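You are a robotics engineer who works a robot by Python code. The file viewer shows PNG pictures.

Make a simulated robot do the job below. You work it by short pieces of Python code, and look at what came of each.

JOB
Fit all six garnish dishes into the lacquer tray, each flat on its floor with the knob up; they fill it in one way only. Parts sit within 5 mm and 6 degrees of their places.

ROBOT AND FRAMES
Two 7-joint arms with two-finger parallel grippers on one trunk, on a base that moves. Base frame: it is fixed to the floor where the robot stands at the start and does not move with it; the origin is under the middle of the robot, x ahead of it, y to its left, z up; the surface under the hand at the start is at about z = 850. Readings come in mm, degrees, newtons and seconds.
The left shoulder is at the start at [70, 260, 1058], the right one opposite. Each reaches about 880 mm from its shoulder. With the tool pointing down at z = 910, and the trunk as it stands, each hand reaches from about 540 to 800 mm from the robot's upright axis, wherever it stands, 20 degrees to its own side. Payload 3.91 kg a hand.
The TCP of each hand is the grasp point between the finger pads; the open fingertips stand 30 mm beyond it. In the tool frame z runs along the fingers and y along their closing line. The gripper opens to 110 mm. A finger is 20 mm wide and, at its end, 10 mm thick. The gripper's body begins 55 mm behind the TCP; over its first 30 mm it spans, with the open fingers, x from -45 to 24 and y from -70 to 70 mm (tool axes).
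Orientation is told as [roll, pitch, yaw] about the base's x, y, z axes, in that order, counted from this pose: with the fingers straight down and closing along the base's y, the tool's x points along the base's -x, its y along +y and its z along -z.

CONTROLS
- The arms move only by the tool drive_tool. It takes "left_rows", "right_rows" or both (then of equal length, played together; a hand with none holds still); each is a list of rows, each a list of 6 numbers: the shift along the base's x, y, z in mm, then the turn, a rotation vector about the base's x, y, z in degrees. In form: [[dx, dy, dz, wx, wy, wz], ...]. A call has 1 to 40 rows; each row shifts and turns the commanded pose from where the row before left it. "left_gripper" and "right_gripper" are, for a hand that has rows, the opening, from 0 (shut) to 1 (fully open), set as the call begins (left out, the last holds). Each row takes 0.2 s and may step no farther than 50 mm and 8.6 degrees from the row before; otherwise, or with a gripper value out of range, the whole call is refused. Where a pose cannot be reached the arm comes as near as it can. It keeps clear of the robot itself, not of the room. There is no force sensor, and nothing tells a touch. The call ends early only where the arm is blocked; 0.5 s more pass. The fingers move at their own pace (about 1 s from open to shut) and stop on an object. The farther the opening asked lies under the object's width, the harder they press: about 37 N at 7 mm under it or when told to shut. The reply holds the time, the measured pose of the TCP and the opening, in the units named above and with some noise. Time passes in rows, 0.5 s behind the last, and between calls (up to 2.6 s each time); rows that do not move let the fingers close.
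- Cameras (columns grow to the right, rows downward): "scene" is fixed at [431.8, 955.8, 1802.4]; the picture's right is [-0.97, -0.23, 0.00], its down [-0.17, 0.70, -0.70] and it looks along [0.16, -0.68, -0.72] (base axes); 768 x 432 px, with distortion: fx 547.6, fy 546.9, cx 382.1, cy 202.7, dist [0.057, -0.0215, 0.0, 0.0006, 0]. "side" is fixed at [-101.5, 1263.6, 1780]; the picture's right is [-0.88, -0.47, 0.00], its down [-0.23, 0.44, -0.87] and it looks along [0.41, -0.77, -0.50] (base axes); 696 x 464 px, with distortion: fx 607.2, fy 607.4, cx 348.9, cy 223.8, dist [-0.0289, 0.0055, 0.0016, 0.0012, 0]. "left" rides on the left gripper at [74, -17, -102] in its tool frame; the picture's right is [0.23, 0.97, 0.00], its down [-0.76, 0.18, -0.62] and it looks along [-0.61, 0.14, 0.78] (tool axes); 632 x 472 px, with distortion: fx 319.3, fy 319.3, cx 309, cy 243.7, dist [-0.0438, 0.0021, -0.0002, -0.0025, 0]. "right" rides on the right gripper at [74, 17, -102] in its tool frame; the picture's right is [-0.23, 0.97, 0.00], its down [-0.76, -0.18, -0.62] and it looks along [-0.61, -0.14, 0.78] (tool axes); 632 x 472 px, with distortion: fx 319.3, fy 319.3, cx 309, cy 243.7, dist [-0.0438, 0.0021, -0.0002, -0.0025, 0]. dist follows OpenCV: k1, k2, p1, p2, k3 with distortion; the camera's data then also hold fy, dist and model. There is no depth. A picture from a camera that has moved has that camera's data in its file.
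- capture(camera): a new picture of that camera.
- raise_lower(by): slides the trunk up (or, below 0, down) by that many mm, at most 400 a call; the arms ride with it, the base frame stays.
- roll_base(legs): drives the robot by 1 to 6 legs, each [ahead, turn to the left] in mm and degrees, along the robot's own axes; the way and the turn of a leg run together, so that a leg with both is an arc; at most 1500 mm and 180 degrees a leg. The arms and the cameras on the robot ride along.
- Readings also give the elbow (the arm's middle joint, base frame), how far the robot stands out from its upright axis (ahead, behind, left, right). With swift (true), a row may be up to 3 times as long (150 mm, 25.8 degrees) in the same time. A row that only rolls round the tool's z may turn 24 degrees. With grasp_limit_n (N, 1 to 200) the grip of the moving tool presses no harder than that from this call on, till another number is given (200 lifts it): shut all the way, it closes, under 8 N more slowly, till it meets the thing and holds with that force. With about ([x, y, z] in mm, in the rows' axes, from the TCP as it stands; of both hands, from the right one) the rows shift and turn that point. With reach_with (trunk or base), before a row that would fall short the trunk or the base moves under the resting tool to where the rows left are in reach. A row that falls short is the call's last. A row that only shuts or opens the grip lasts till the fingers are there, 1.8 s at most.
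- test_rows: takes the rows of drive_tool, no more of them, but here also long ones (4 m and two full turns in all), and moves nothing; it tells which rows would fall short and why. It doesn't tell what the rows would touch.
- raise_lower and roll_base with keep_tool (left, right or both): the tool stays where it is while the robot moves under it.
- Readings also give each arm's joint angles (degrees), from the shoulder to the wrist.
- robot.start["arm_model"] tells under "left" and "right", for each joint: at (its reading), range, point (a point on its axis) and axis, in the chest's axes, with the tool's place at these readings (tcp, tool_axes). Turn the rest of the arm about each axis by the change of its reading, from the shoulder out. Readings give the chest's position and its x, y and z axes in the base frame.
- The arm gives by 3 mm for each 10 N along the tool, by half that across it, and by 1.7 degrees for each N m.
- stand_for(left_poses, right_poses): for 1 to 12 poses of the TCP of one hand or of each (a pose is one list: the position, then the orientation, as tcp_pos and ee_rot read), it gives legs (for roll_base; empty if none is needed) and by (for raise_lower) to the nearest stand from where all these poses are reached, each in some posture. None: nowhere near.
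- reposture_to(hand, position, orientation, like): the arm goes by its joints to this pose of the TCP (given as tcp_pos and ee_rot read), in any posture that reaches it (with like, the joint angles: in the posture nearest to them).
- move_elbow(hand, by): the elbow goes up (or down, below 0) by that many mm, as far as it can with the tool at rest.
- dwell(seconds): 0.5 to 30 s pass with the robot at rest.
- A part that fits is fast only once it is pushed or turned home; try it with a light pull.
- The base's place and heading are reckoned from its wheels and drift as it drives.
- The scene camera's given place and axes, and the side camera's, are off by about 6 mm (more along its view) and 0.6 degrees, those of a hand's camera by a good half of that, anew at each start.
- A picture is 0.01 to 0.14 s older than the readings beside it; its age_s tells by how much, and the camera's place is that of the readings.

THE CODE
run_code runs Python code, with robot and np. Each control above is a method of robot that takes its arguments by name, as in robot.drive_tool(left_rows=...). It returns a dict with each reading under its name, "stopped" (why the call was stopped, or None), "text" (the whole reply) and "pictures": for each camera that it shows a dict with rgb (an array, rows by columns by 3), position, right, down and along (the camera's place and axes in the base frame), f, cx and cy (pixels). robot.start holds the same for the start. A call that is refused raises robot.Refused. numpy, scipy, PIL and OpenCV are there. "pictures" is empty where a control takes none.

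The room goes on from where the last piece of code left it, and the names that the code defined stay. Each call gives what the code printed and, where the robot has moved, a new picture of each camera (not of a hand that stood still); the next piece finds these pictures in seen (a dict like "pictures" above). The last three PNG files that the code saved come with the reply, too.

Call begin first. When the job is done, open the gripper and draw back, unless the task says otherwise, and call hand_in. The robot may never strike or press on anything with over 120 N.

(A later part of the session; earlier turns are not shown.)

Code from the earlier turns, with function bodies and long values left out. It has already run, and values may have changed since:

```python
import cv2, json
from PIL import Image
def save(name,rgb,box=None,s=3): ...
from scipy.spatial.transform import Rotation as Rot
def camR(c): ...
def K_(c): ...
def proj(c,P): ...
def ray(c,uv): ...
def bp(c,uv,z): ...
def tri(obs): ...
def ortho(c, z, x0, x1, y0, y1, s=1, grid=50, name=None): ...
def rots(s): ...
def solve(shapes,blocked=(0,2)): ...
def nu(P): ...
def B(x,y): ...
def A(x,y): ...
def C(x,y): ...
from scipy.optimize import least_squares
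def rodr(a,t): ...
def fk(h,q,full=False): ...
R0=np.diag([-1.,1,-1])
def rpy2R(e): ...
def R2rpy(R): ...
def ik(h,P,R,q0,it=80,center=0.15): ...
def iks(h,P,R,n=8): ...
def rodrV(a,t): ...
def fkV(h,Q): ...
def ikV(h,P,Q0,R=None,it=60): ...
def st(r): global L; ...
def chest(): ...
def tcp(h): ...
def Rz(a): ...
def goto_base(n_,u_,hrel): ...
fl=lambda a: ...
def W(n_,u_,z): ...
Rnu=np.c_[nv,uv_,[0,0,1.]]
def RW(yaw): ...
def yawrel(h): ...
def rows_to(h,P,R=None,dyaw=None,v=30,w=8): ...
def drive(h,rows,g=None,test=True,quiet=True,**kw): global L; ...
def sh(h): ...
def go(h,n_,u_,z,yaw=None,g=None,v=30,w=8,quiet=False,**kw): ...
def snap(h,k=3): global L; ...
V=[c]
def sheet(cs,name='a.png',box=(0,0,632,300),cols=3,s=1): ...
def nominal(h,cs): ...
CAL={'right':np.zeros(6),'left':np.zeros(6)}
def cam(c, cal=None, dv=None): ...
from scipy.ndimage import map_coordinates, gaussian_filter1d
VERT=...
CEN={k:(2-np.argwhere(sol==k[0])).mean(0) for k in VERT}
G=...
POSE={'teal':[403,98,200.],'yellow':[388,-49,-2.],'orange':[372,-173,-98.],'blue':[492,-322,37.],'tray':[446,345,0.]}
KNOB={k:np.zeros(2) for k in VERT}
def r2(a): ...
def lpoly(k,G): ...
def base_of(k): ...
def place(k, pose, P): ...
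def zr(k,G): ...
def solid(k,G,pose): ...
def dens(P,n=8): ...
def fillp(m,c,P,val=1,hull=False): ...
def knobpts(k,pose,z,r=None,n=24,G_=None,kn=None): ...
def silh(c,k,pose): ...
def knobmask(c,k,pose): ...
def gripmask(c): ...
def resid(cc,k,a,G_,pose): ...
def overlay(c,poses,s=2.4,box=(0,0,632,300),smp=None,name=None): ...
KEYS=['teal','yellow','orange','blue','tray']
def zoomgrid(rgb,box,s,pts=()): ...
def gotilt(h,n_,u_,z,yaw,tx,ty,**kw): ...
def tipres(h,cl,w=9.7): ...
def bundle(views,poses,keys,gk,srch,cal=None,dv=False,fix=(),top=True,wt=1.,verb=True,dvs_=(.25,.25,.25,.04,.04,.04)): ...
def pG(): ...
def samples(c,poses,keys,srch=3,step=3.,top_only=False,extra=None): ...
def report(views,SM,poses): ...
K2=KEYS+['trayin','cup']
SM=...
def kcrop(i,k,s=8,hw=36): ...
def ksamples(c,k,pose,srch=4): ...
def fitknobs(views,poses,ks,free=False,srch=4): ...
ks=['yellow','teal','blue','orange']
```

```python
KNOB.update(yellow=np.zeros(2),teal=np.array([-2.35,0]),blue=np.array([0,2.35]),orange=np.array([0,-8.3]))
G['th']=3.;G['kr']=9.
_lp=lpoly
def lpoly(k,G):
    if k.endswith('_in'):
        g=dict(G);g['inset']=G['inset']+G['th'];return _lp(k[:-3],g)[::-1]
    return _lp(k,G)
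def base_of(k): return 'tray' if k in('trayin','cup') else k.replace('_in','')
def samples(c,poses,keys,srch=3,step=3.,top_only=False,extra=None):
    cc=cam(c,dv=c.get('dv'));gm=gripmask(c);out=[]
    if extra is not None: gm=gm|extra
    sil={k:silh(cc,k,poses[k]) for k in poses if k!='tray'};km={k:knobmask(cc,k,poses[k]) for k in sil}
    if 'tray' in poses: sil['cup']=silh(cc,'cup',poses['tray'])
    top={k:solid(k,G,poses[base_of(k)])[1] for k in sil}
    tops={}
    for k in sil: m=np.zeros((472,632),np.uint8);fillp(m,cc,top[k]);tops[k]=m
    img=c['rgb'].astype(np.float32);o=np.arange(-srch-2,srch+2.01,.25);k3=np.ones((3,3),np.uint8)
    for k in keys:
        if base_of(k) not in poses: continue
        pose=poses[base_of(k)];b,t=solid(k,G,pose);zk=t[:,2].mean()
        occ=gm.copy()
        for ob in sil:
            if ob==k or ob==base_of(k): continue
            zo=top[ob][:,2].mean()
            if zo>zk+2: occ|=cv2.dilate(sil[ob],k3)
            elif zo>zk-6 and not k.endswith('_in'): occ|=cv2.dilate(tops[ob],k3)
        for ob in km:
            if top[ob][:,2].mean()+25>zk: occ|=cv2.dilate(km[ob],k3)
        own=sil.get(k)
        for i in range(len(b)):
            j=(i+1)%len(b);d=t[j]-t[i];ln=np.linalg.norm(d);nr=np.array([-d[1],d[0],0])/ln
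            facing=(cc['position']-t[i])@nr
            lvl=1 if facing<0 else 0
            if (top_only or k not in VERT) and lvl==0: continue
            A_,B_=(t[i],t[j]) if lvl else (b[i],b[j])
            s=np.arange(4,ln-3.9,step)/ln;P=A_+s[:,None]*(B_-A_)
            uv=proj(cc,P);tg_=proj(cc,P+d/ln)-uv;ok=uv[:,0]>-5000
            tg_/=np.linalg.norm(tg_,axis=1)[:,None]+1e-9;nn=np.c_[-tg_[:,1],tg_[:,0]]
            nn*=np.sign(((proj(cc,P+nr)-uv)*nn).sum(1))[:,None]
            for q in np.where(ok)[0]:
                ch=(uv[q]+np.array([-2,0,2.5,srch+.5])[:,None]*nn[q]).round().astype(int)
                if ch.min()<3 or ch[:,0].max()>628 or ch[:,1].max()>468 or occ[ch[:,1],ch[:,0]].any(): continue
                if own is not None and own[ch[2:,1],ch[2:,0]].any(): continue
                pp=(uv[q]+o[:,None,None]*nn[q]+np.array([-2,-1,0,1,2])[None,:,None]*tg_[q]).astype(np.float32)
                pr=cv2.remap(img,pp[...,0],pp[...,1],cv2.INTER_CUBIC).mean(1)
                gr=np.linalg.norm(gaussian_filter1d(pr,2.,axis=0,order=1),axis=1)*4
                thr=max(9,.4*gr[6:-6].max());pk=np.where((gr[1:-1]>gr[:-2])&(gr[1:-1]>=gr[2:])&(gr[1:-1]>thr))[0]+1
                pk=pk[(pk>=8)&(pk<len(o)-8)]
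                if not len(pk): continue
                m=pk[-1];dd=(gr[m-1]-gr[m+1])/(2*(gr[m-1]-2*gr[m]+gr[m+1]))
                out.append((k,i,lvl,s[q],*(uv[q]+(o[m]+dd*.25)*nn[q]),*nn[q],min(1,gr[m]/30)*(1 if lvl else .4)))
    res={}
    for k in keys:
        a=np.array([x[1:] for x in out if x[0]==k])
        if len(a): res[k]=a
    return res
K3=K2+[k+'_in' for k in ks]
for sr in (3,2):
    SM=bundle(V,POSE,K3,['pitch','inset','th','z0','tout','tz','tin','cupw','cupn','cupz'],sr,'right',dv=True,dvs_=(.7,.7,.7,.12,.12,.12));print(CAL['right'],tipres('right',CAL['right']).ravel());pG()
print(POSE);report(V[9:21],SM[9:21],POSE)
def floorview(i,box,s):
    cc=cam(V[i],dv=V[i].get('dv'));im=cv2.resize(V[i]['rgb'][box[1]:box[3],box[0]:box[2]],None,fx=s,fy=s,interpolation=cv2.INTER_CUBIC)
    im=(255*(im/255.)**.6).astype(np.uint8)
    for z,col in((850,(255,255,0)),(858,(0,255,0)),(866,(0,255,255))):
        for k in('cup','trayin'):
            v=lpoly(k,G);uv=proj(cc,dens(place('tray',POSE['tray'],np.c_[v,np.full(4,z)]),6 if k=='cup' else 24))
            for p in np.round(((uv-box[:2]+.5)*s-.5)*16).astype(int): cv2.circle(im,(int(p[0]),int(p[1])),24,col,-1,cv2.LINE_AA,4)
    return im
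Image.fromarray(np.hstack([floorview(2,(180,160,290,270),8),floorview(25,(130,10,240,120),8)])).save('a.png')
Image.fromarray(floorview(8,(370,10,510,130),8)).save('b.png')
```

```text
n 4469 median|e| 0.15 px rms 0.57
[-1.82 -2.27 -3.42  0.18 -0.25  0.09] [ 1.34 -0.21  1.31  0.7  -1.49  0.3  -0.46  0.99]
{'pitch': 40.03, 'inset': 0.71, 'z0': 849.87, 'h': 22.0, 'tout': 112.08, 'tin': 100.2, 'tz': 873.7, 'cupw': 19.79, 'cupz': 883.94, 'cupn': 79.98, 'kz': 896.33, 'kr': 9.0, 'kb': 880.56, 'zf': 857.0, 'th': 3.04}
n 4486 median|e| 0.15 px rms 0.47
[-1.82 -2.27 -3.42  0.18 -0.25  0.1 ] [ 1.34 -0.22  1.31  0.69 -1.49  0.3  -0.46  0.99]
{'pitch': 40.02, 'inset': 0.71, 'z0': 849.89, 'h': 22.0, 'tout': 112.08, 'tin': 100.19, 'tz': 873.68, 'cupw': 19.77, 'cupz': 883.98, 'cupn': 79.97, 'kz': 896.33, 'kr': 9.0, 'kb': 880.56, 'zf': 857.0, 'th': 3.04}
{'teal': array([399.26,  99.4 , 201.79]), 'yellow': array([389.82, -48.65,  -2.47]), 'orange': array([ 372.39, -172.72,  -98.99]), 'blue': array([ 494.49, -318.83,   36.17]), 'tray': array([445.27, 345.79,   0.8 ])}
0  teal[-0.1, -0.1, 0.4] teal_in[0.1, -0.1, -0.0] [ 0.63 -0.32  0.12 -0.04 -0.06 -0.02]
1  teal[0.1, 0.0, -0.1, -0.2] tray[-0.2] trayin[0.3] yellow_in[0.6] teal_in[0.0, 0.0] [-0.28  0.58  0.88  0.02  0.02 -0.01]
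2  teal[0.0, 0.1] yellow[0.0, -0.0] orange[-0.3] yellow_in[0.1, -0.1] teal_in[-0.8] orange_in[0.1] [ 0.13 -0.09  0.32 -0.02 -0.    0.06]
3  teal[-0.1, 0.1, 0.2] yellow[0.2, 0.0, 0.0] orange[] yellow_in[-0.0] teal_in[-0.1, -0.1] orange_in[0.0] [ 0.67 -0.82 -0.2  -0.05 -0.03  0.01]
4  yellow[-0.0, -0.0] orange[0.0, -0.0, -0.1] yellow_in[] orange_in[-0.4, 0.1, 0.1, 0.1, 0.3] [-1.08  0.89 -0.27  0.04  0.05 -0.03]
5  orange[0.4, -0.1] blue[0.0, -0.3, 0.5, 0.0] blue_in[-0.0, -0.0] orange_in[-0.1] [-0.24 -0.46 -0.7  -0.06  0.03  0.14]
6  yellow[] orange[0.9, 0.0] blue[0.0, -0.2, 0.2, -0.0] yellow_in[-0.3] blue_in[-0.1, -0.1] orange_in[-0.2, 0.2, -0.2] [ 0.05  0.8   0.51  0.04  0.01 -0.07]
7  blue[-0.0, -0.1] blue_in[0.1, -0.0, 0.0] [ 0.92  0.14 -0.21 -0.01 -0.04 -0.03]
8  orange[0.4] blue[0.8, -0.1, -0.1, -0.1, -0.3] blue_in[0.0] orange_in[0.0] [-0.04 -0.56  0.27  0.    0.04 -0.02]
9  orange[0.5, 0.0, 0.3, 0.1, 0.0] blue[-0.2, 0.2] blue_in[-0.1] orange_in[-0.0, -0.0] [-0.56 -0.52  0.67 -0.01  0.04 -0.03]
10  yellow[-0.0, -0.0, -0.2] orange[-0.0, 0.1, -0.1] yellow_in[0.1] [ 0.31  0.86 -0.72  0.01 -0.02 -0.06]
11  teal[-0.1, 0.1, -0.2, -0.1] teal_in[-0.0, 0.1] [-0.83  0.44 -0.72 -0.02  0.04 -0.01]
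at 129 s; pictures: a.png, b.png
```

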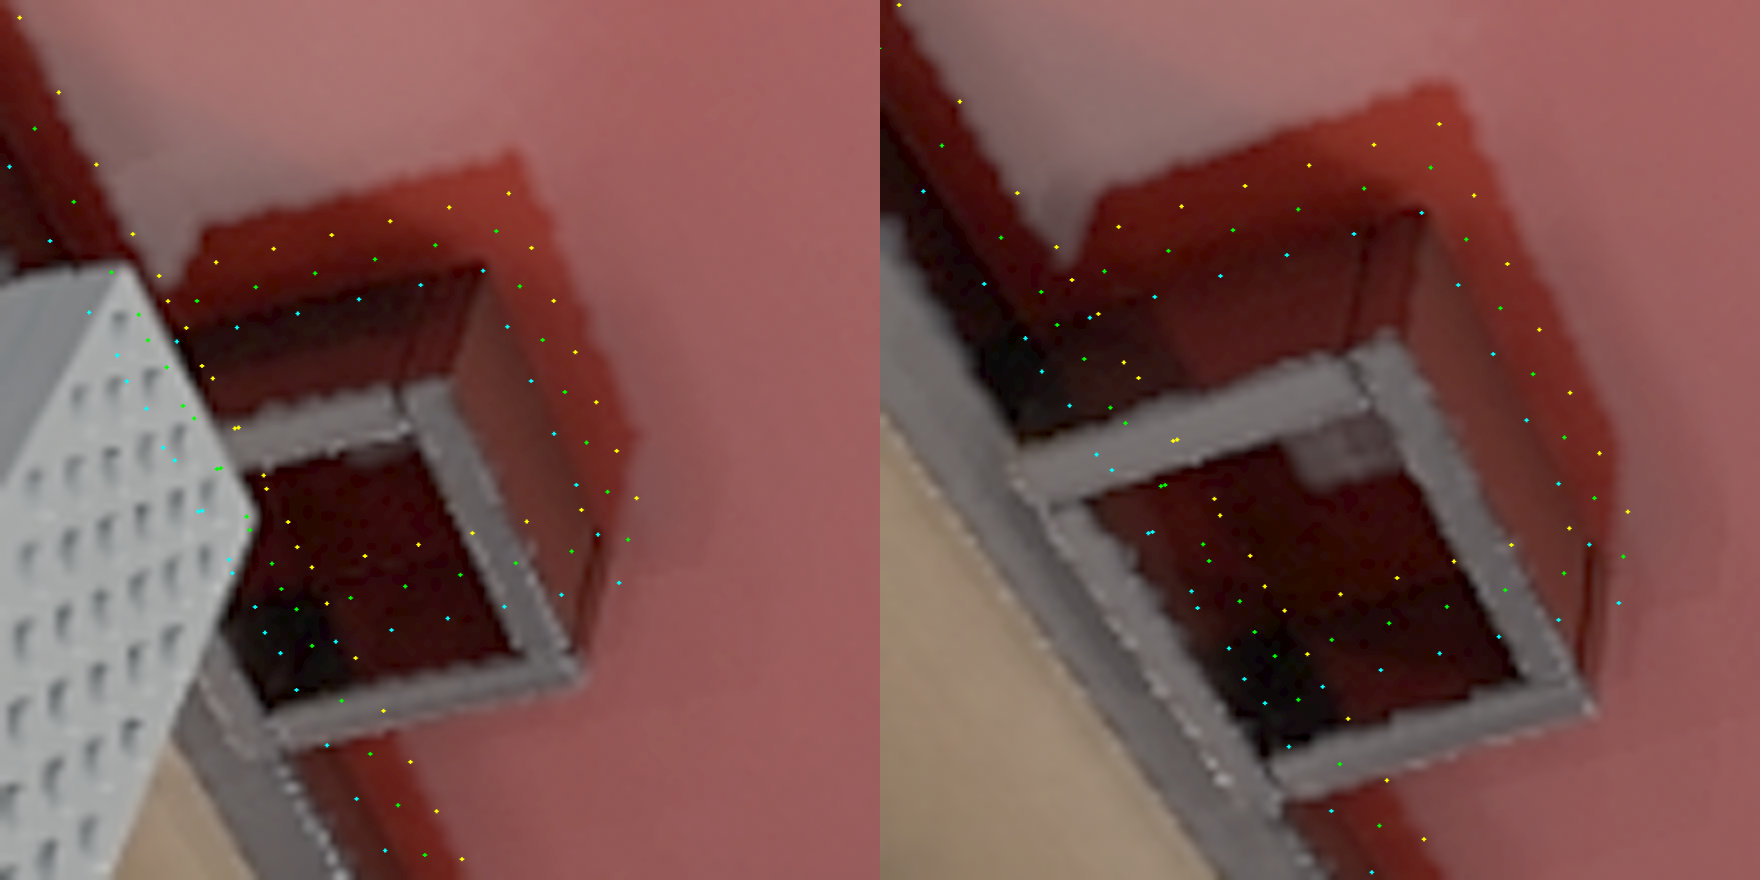

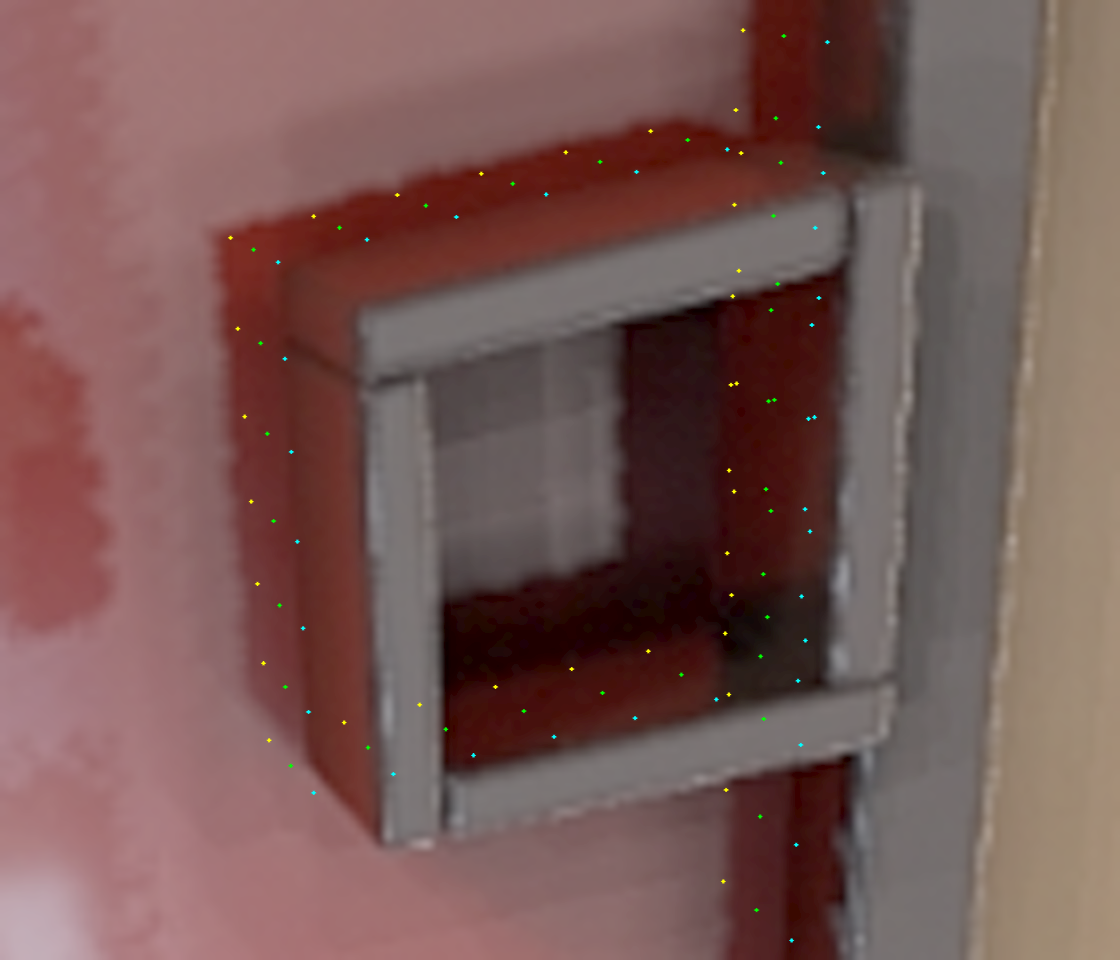

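```python
G['zf']=862.
def tool(c,dv=None):
    dv=c.get('dv',np.zeros(6)) if dv is None else dv
    return Rnu.T@c['p']+dv[:3],Rot.from_rotvec(dv[3:],degrees=True).as_matrix()@Rnu.T@c['R']
def pose2T(ps):
    ps=np.r_[ps,np.zeros(6-len(ps))];return np.array([ps[0],ps[1],G['z0']+20+ps[3]]),Rz(ps[2])@Rot.from_rotvec([ps[4],ps[5],0],degrees=True).as_matrix()
def T2pose(p,R):
    z=R.T@np.array([0,0,1.]);ax=np.cross(z,[0,0,1.]);s=np.linalg.norm(ax);rv=ax/s*np.degrees(np.arcsin(s)) if s>1e-12 else np.zeros(3)
    M=R@Rot.from_rotvec(rv,degrees=True).as_matrix().T
    return np.array([p[0],p[1],np.degrees(np.arctan2(M[1,0],M[0,0])),p[2]-G['z0']-20,rv[0],rv[1]])
HELD={}
def heldpose(c,dv=None,d=np.zeros(6)):
    k,tp,tR=HELD[c['hand']];p,R=tool(c,dv);return T2pose(p+R@(tp+d[:3]),R@Rot.from_rotvec(d[3:],degrees=True).as_matrix()@tR)
def allkeys(poses):
    o=[]
    for k in poses: o+=['tray','trayin','cup'] if k=='tray' else [k,k+'_in']
    return o
def fit1(c,poses,srs=(4,2.5,2),sig=(1,1,1,.12,.12,.12),hs=(1,1,.3,.3,.3,1),update=False,verb=True,skip=()):
    h=c['hand'];held=HELD.get(h);dv=c.get('dv',np.zeros(6)).copy();d=np.zeros(6)
    for sr in srs:
        c['dv']=dv;ps=dict(poses)
        if held: ps[held[0]]=heldpose(c,dv,d)
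        sm=samples(c,ps,[k for k in allkeys(ps) if k not in skip],sr,step=2.,top_only=True)
        def f(x,raw=False):
            cc=cam(c,dv=x[:6]);q=dict(poses)
            if held: q[held[0]]=heldpose(c,x[:6],x[6:])
            e=np.concatenate([resid(cc,k,a,G,q[base_of(k)])*(1 if raw else a[:,7]) for k,a in sm.items()]+[[]])
            return e
        x=np.r_[dv,d];Pr=np.diag(1/np.r_[sig,hs]);e=f(x);J=np.array([(f(x+1e-3*I)-e)*1e3 for I in np.eye(12)]).T
        for it in range(8):
            e=f(x);sc_=max(.3,1.5*np.median(abs(e)));w=1/(1+(e/sc_)**2)
            H=J.T@(J*w[:,None])+Pr@Pr;x=x-np.linalg.solve(H,J.T@(w*e)+Pr@Pr@x)
        dv,d=x[:6].copy(),x[6:].copy()
    c['dv']=dv;c['sm']=sm;ps=dict(poses)
    if held:
        ps[held[0]]=heldpose(c,dv,d)
        if update: HELD[h]=(held[0],held[1]+d[:3],Rot.from_rotvec(d[3:],degrees=True).as_matrix()@held[2])
    c['poses']=ps;c['d']=d
    if verb:
        cc=cam(c,dv=dv);s=''
        for k,a in sm.items():
            e=resid(cc,k,a,G,ps[base_of(k)]);t=['%d:%.1f(%d)'%(j,np.median(e[a[:,0]==j]),(a[:,0]==j).sum()) for j in np.unique(a[:,0]) if (a[:,0]==j).sum()>3]
            if t: s+=' '+k+'['+' '.join(t)+']'
        print(' dv',dv,'inhand',d if held else '','\n ',s)
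    return ps
def nudge(h,d,dyaw=0,n=None,rxy=(0,0),g=None,v=6,**kw):
    d=np.asarray(d,float);n=n or int(max(1,np.ceil(np.linalg.norm(d)/v),np.ceil(abs(dyaw)/4)))
    return drive(h,[fl(np.r_[Rnu@d/n,Rnu@np.r_[rxy,dyaw]/n])]*n,g,**kw)
def knobat(k,pose): return place(k,pose,[[*KNOB[k],G['kz']-8]])[0]
def tilt(R): return np.degrees(np.cross(R[:,2],[0,0,-1.]))[:2]
def approach(h,k,poses,z,name=None):
    c=snap(h,2);fit1(c,poses);p,R=tool(c);kn=knobat(k,poses[k]);tip=p+R[:,2]*22
    print(' true tcp',p,'knob - grip point',(kn-tip)[:2],'tilt fix',tilt(R))
    if name: overlay(c,c['poses'],3,(130,40,530,300),c['sm'],name)
    if z is not None:
        nudge(h,[*(kn-p)[:2],z-p[2]],rxy=tilt(R));sh(h)
    return c
kn=knobat('yellow',POSE['yellow'])
go('right',kn[0],kn[1],1000,88,g=.36);go('right',kn[0],kn[1],945,88,v=15)
c=approach('right','yellow',POSE,None,'a.png')
```

```text
right nu [ 388.2  -50.2 1000.9] rp [0.1, -0.2] yaw 88.0 g 39.8 q [  88.   75. -124.  132.  -62.  -23.   81.] elb [ 393.2 -262.5 1371.6]
right nu [388.5 -48.4 944.6] rp [0.1, -0.2] yaw 88.0 g 39.8 q [  78.   71. -124.  124.  -51.  -27.   74.] elb [ 407.9 -244.6 1346.1]
 dv [ 0.54  0.72  0.21  0.02 -0.01 -0.01] inhand  
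   yellow[0:-0.0(22) 2:0.0(22) 3:0.1(24)] yellow_in[1:-0.1(33)] orange[2:0.1(36)]
 true tcp [388.77 -47.57 944.81] knob - grip point [ 1.09 -1.16] tilt fix [-0.23 -0.08]
at 134 s; pictures: scene, right, side, a.png
```

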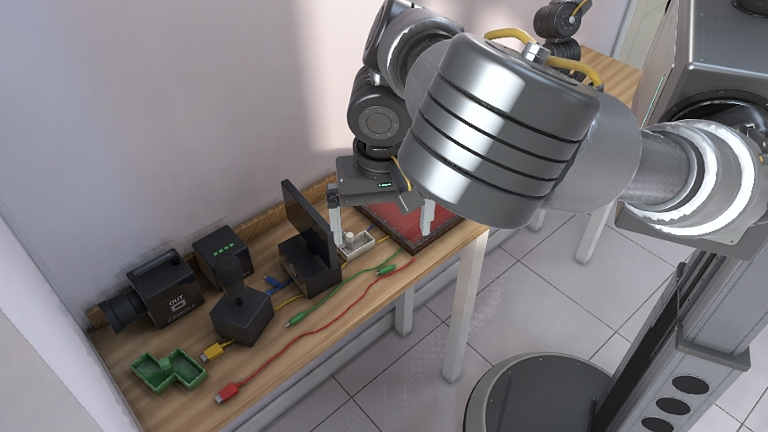

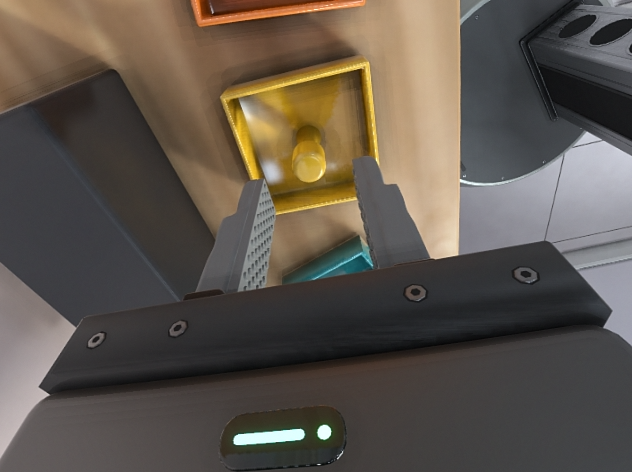

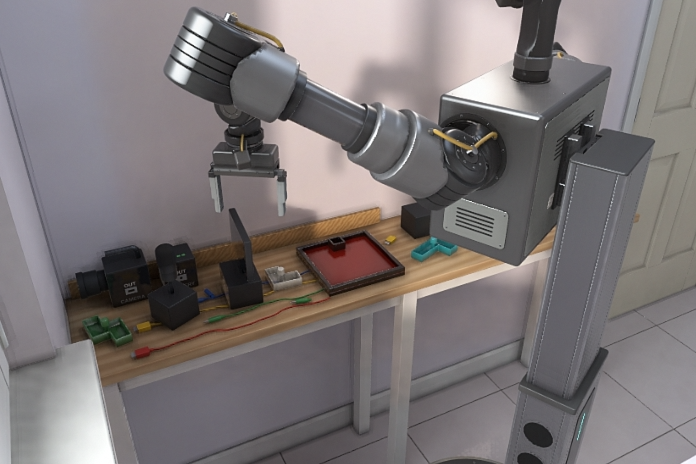

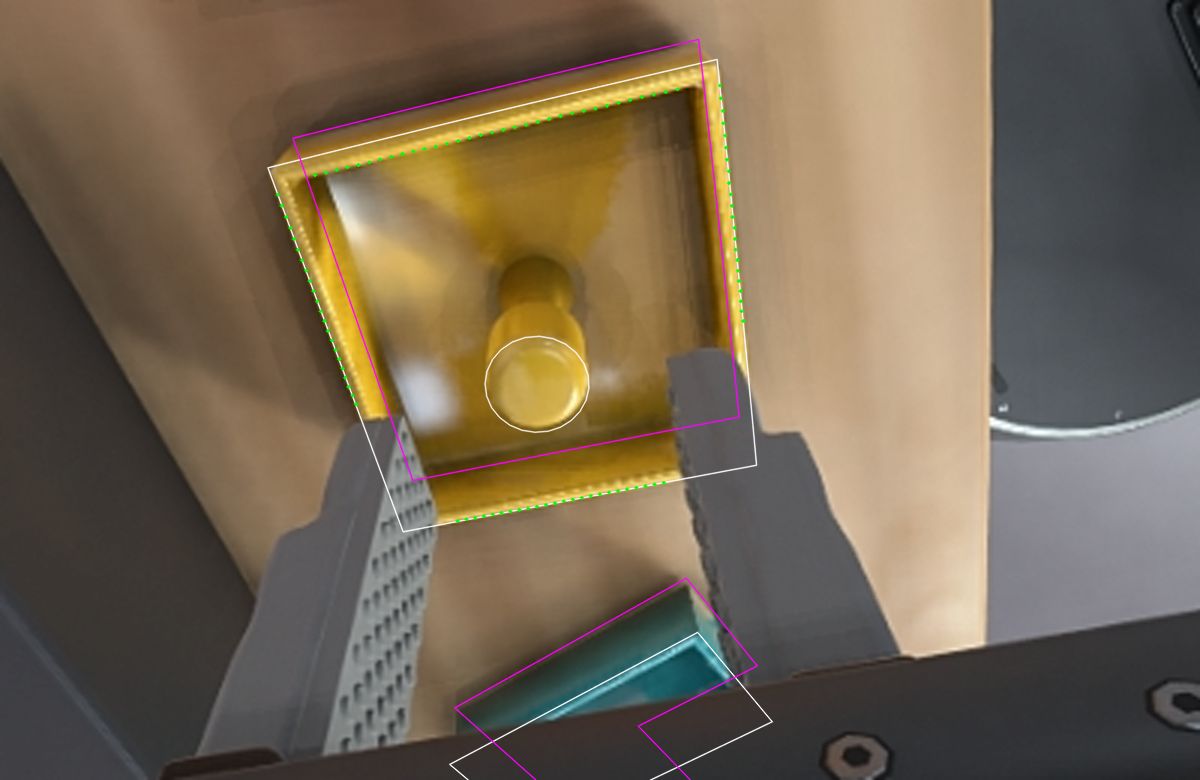

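```python
c=approach('right','yellow',POSE,908.5)
c=approach('right','yellow',POSE,None,'a.png')
```

```text
dv [ 0.55  0.75  0.21  0.03 -0.01 -0.01] inhand  
   yellow[0:-0.0(22) 2:0.0(22) 3:0.1(24)] yellow_in[1:-0.1(33)] orange[2:0.1(36)]
 true tcp [388.78 -47.54 944.81] knob - grip point [ 1.07 -1.19] tilt fix [-0.23 -0.08]
right nu [390.2 -47.8 909.9] rp [-0.2, 0.2] yaw 88.0 g 39.8 q [  71.   68. -123.  119.  -46.  -29.   71.] elb [ 408.8 -234.5 1321.7]
 dv [ 0.57 -0.49 -1.01  0.01 -0.01 -0.01] inhand  
   yellow[0:-0.1(16) 2:-0.1(21) 3:0.0(24)] yellow_in[1:-0.1(33)] orange[2:0.1(36) 3:0.6(4)]
 true tcp [390.81 -48.16 909.14] knob - grip point [-1.06 -0.41] tilt fix [0.2 0.2]
at 138 s; pictures: scene, right, side, a.png
```

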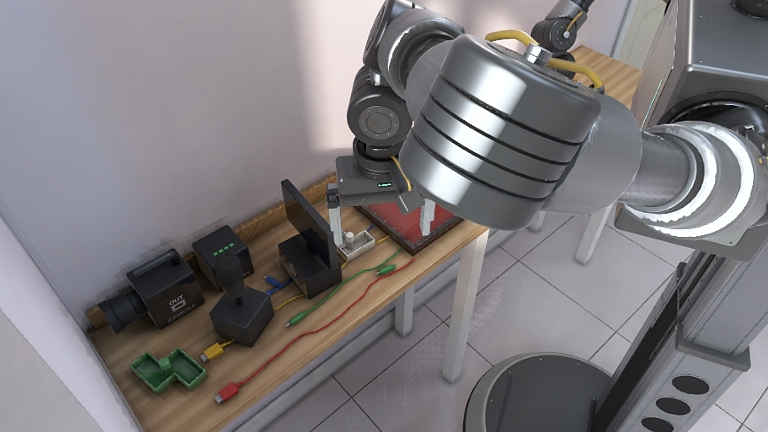

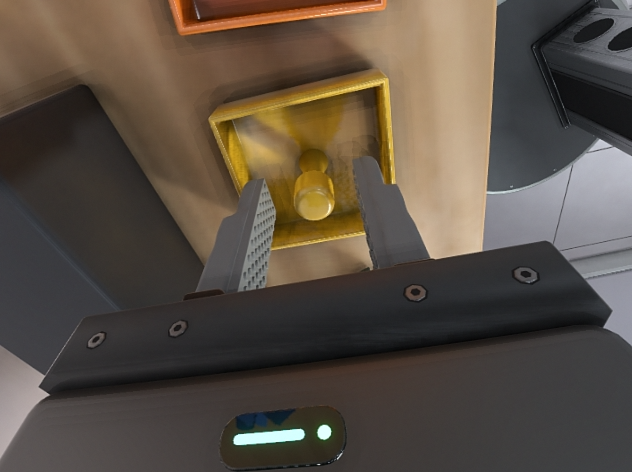

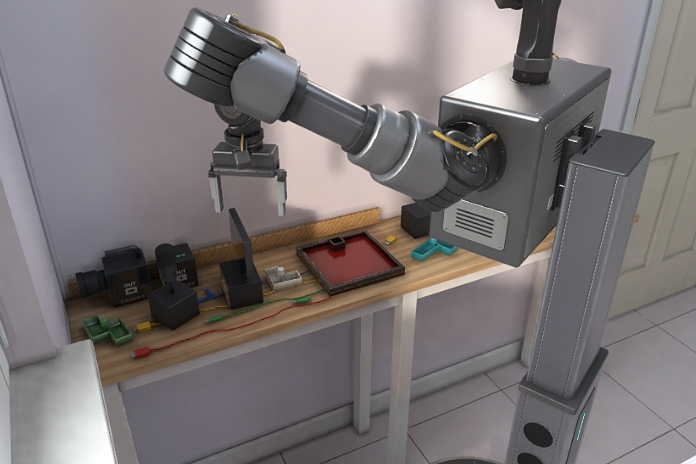

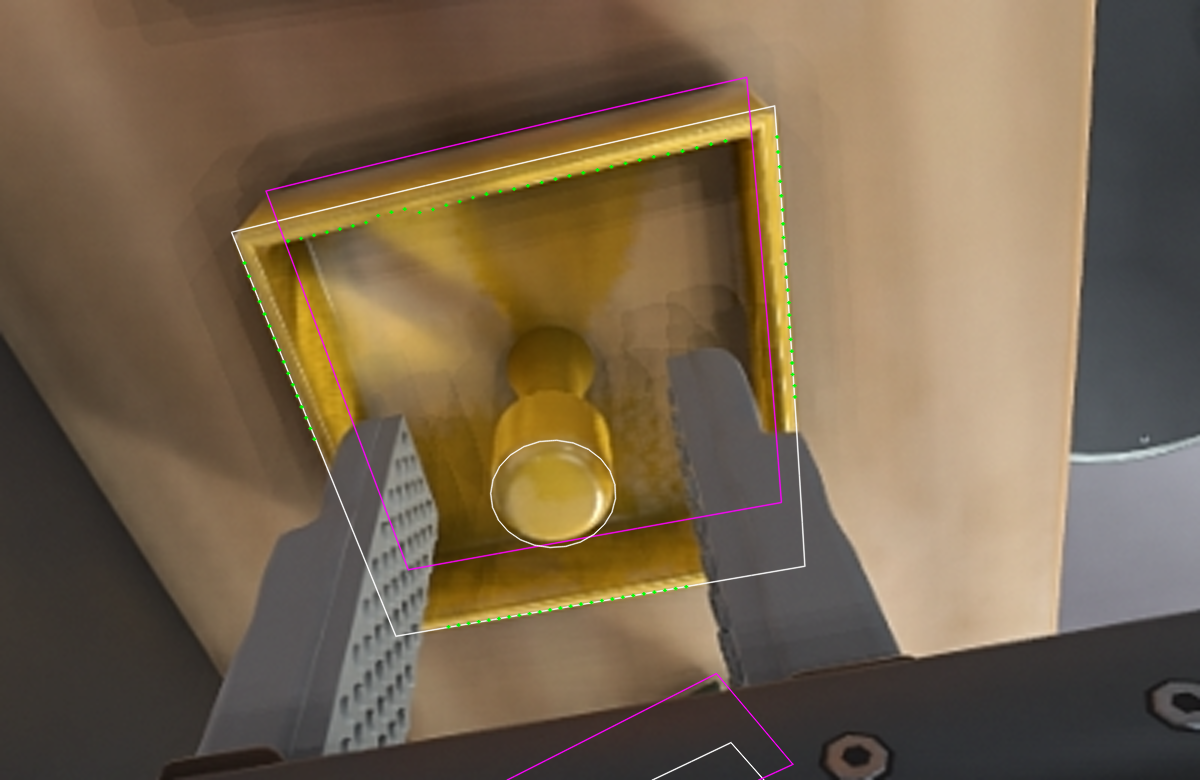

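```python
c=approach('right','yellow',POSE,908.3)
c=approach('right','yellow',POSE,None)
def grasp(h,k,poses,N=20):
    drive(h,[[0.]*6]*3,0.,grasp_limit_n=N);sh(h)
    c=snap(h,2);dv0=c0['dv'].copy();c['dv']=dv0
    p,R=tool(c);pk,Rk=pose2T(poses[k]);HELD[h]=(k,R.T@(pk-p),R.T@Rk)
    rest={a:b for a,b in poses.items() if a!=k}
    ps=fit1(c,rest,hs=(1.5,1.5,.5,.5,.5,2),sig=(.7,.7,.7,.1,.1,.1),update=True);print(ps[k],HELD[h][1]);return c
c0=c;c=grasp('right','yellow',POSE)
overlay(c,c['poses'],4,(170,40,470,300),c['sm'],'a.png');
```

```text
dv [ 0.58 -0.52 -1.05  0.01 -0.01 -0.01] inhand  
   yellow[0:-0.2(16) 2:-0.1(21) 3:0.1(24)] yellow_in[1:-0.1(33)] orange[2:0.1(36) 3:0.6(4)]
 true tcp [390.78 -48.22 909.05] knob - grip point [-1.04 -0.35] tilt fix [0.19 0.2 ]
right nu [389.3 -49.1 908.5] rp [0.2, -0.1] yaw 88.0 g 39.8 q [  71.   68. -123.  119.  -46.  -28.   70.] elb [ 405.7 -235.8 1323.4]
 dv [ 0.56  0.03 -0.07  0.02 -0.01  0.  ] inhand  
   yellow[0:-0.1(16) 2:-0.0(20) 3:0.1(23)] yellow_in[1:-0.2(33)] orange[2:0.1(36) 3:0.6(4)]
 true tcp [389.9  -48.89 908.53] knob - grip point [-0.01  0.21] tilt fix [-0.08 -0.19]
right nu [389.3 -47.9 907.2] rp [0.3, -0.1] yaw 88.0 g 16.9 q [  71.   68. -123.  119.  -46.  -28.   70.] elb [ 405.7 -235.8 1323.4]
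 dv [-0.28 -0.5  -0.1  -0.    0.01 -0.04] inhand [-0.85 -0.17  0.77 -0.1   0.04  0.08] 
   orange[2:-0.0(36)] yellow[0:0.2(20) 2:0.1(36) 3:0.1(6)] yellow_in[1:-0.0(33)]
[389.17 -48.34  -2.59  -0.79  -0.06   0.12] [-0.12 -0.26 38.  ]
at 144 s; pictures: scene, right, side, a.png
```

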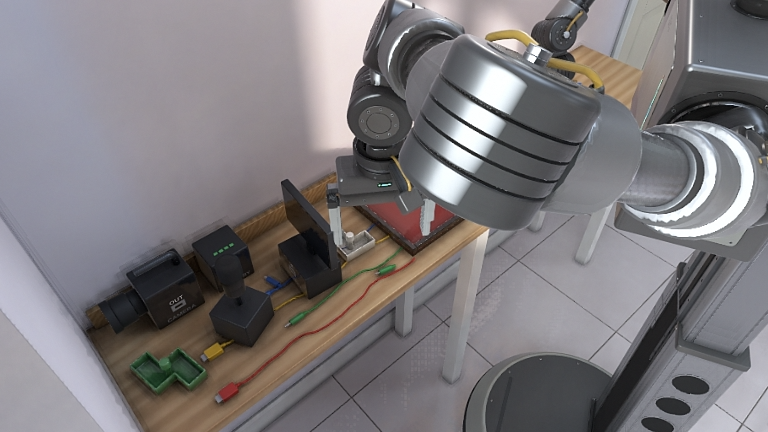

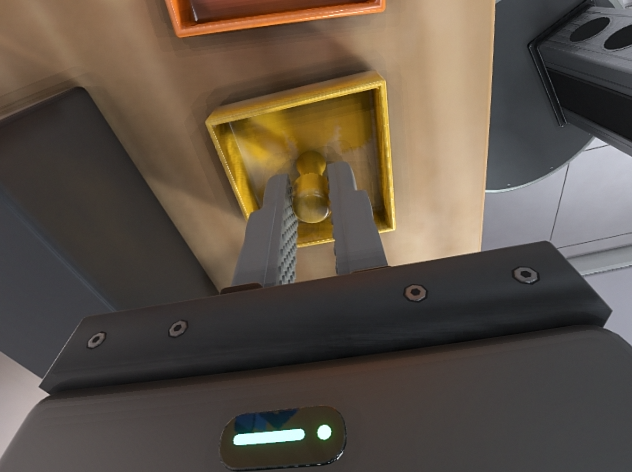

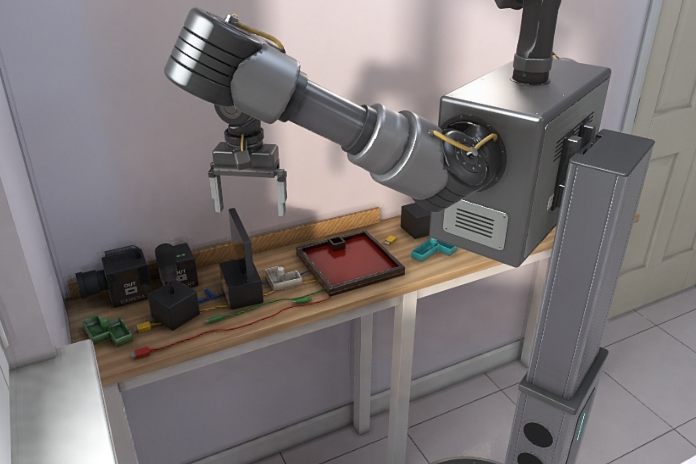

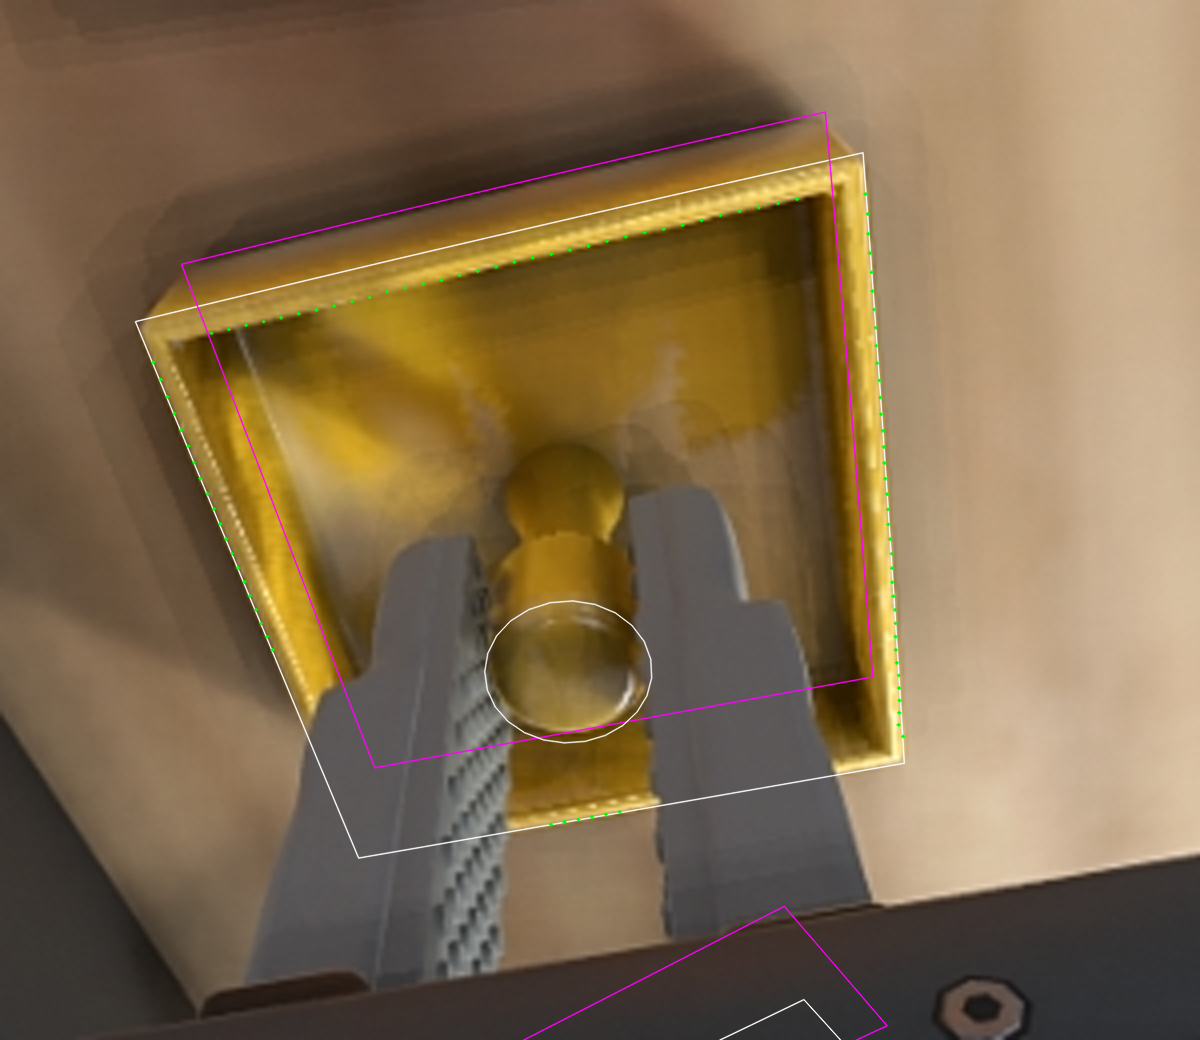

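```python
def target(k,dz=12.,off=(0,0)):
    t=POSE['tray'];p=r2(t[2])@(CEN[k]*40+off)+t[:2];return np.array([p[0],p[1],t[2],dz,0,0])
w180=lambda a:(a+180)%360-180
def tool_for(h,pose):
    k,tp,tR=HELD[h];pk,Rk=pose2T(pose);R=Rk@tR.T;return pk-R@tp,R
def yaw_of(R): M=R@R0.T;return np.degrees(np.arctan2(M[1,0],M[0,0]))
del POSE['yellow']
nudge('right',[0,0,10],v=3);nudge('right',[0,0,75],v=15)
c=snap('right',2);ps=fit1(c,POSE,update=True);print(ps['yellow'],HELD['right'][1])
p,R=tool_for('right',target('yellow',75));print(p,yaw_of(R))
go('right',p[0],p[1],p[2],yaw_of(R)%360,v=25)
c=snap('right',2);ps=fit1(c,POSE);print(ps['yellow']-target('yellow'))
overlay(c,ps,3,(100,0,560,300),c['sm'],'a.png');
```

```text
dv [ 0.5   0.37  0.13  0.01 -0.01 -0.04] inhand [-0.53 -0.01 -0.02 -0.01 -0.01  0.13] 
   orange[2:-0.0(36)]
[390.2  -48.03  -2.71  84.26  -0.04   0.31] [-0.66 -0.26 37.97]
[505.98 285.88 982.87] 91.47971671211317
right nu [505.6 286.2 983.4] rp [0.0, 0.0] yaw 91.3 g 0.1 q [  84.   21. -110.   84.  -67.   -4.   90.] elb [ 489.4   71.6 1343.1]
 dv [ 0.36  0.8  -0.47  0.05 -0.01 -0.06] inhand [-0.    0.22  0.01 -0.   -0.    0.12] 
   tray[0:-1.7(9) 2:-0.0(74)] trayin[1:-0.1(95)]
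[ 0.19 -0.13 -0.36 64.46 -0.1  -0.24]
at 152 s; pictures: scene, right, side, a.png
```

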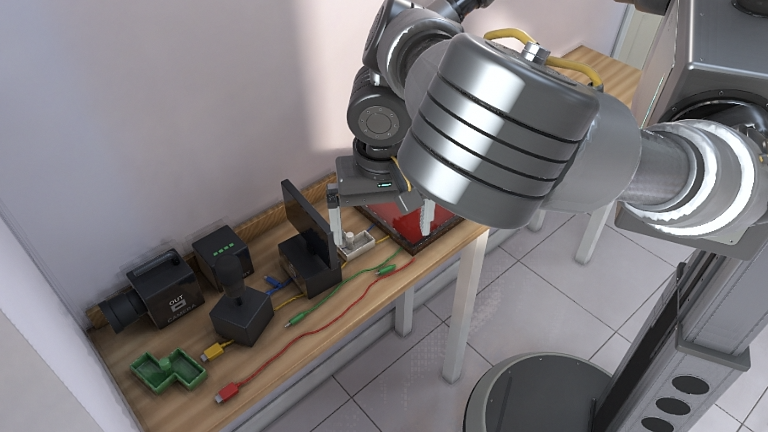

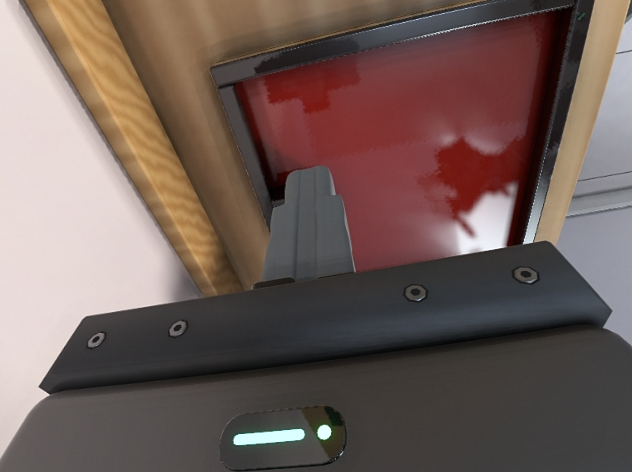

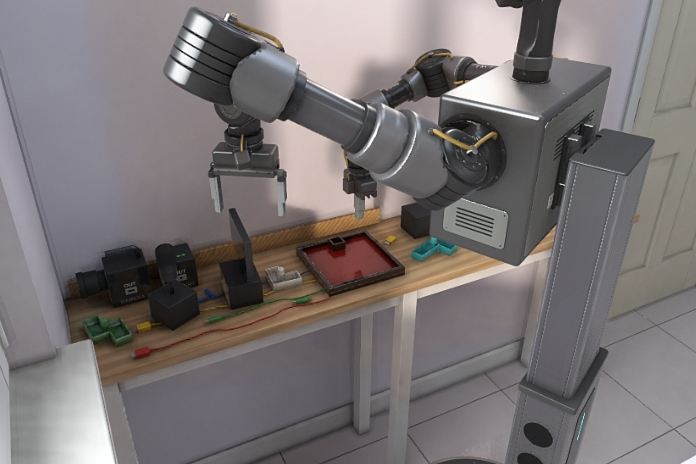

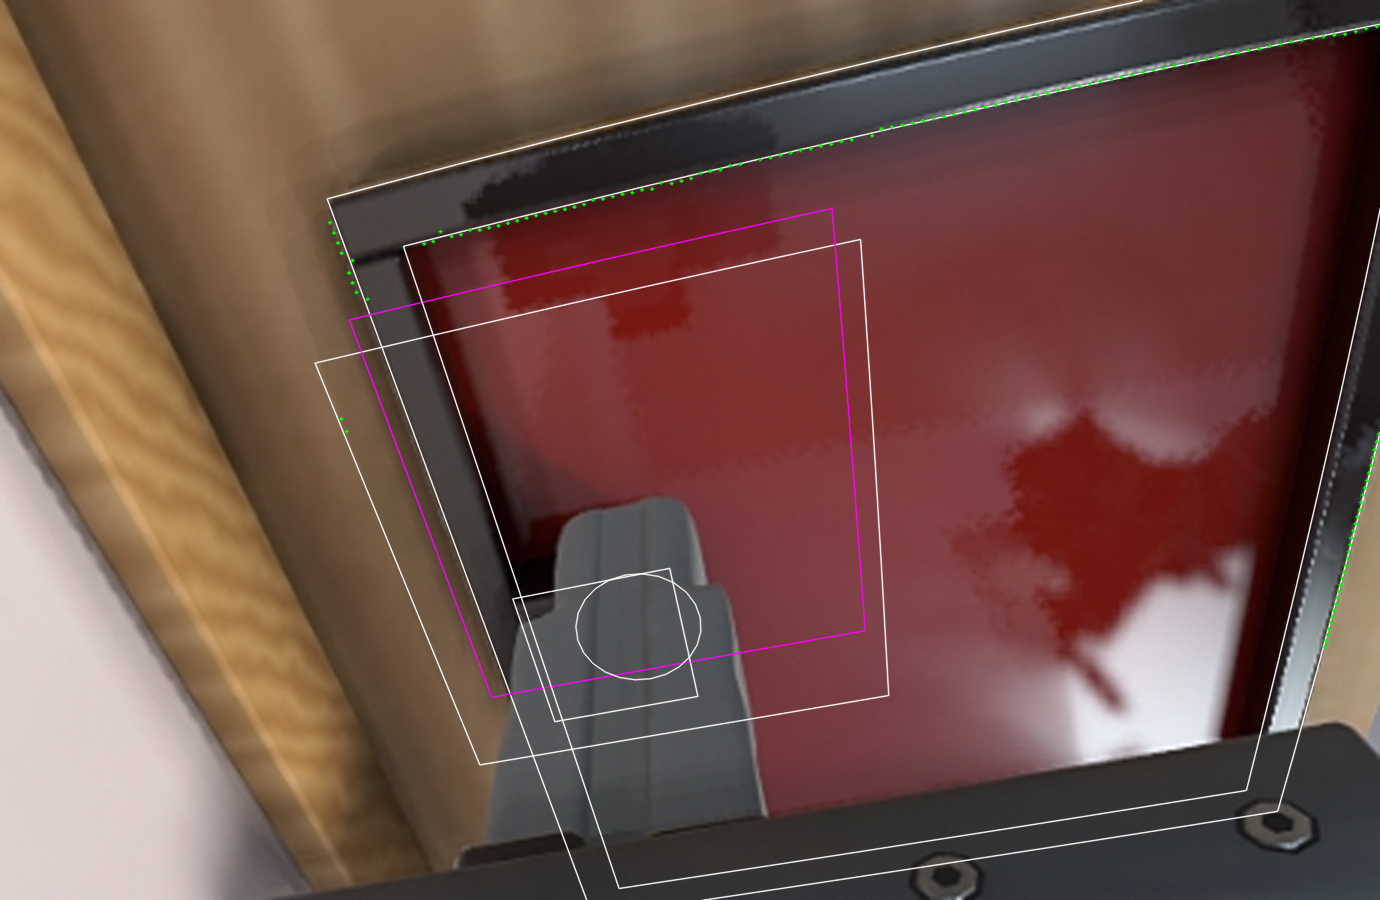

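```python
HELD.clear();POSE['yellow']=np.array([389.82,-48.65,-2.47])
go('right',395,-50,1000,88,g=.6)
c=snap('right',2);overlay(c,POSE,3,(100,0,560,300),None,'a.png');
```

```text
right nu [396.4 -48.  999.4] rp [-0.3, -0.1] yaw 88.3 g 66.1 q [  81.   75. -114.  131.  -65.  -24.   80.] elb [ 391.1 -262.1 1363.9]
at 156 s; pictures: scene, right, side, a.png
```

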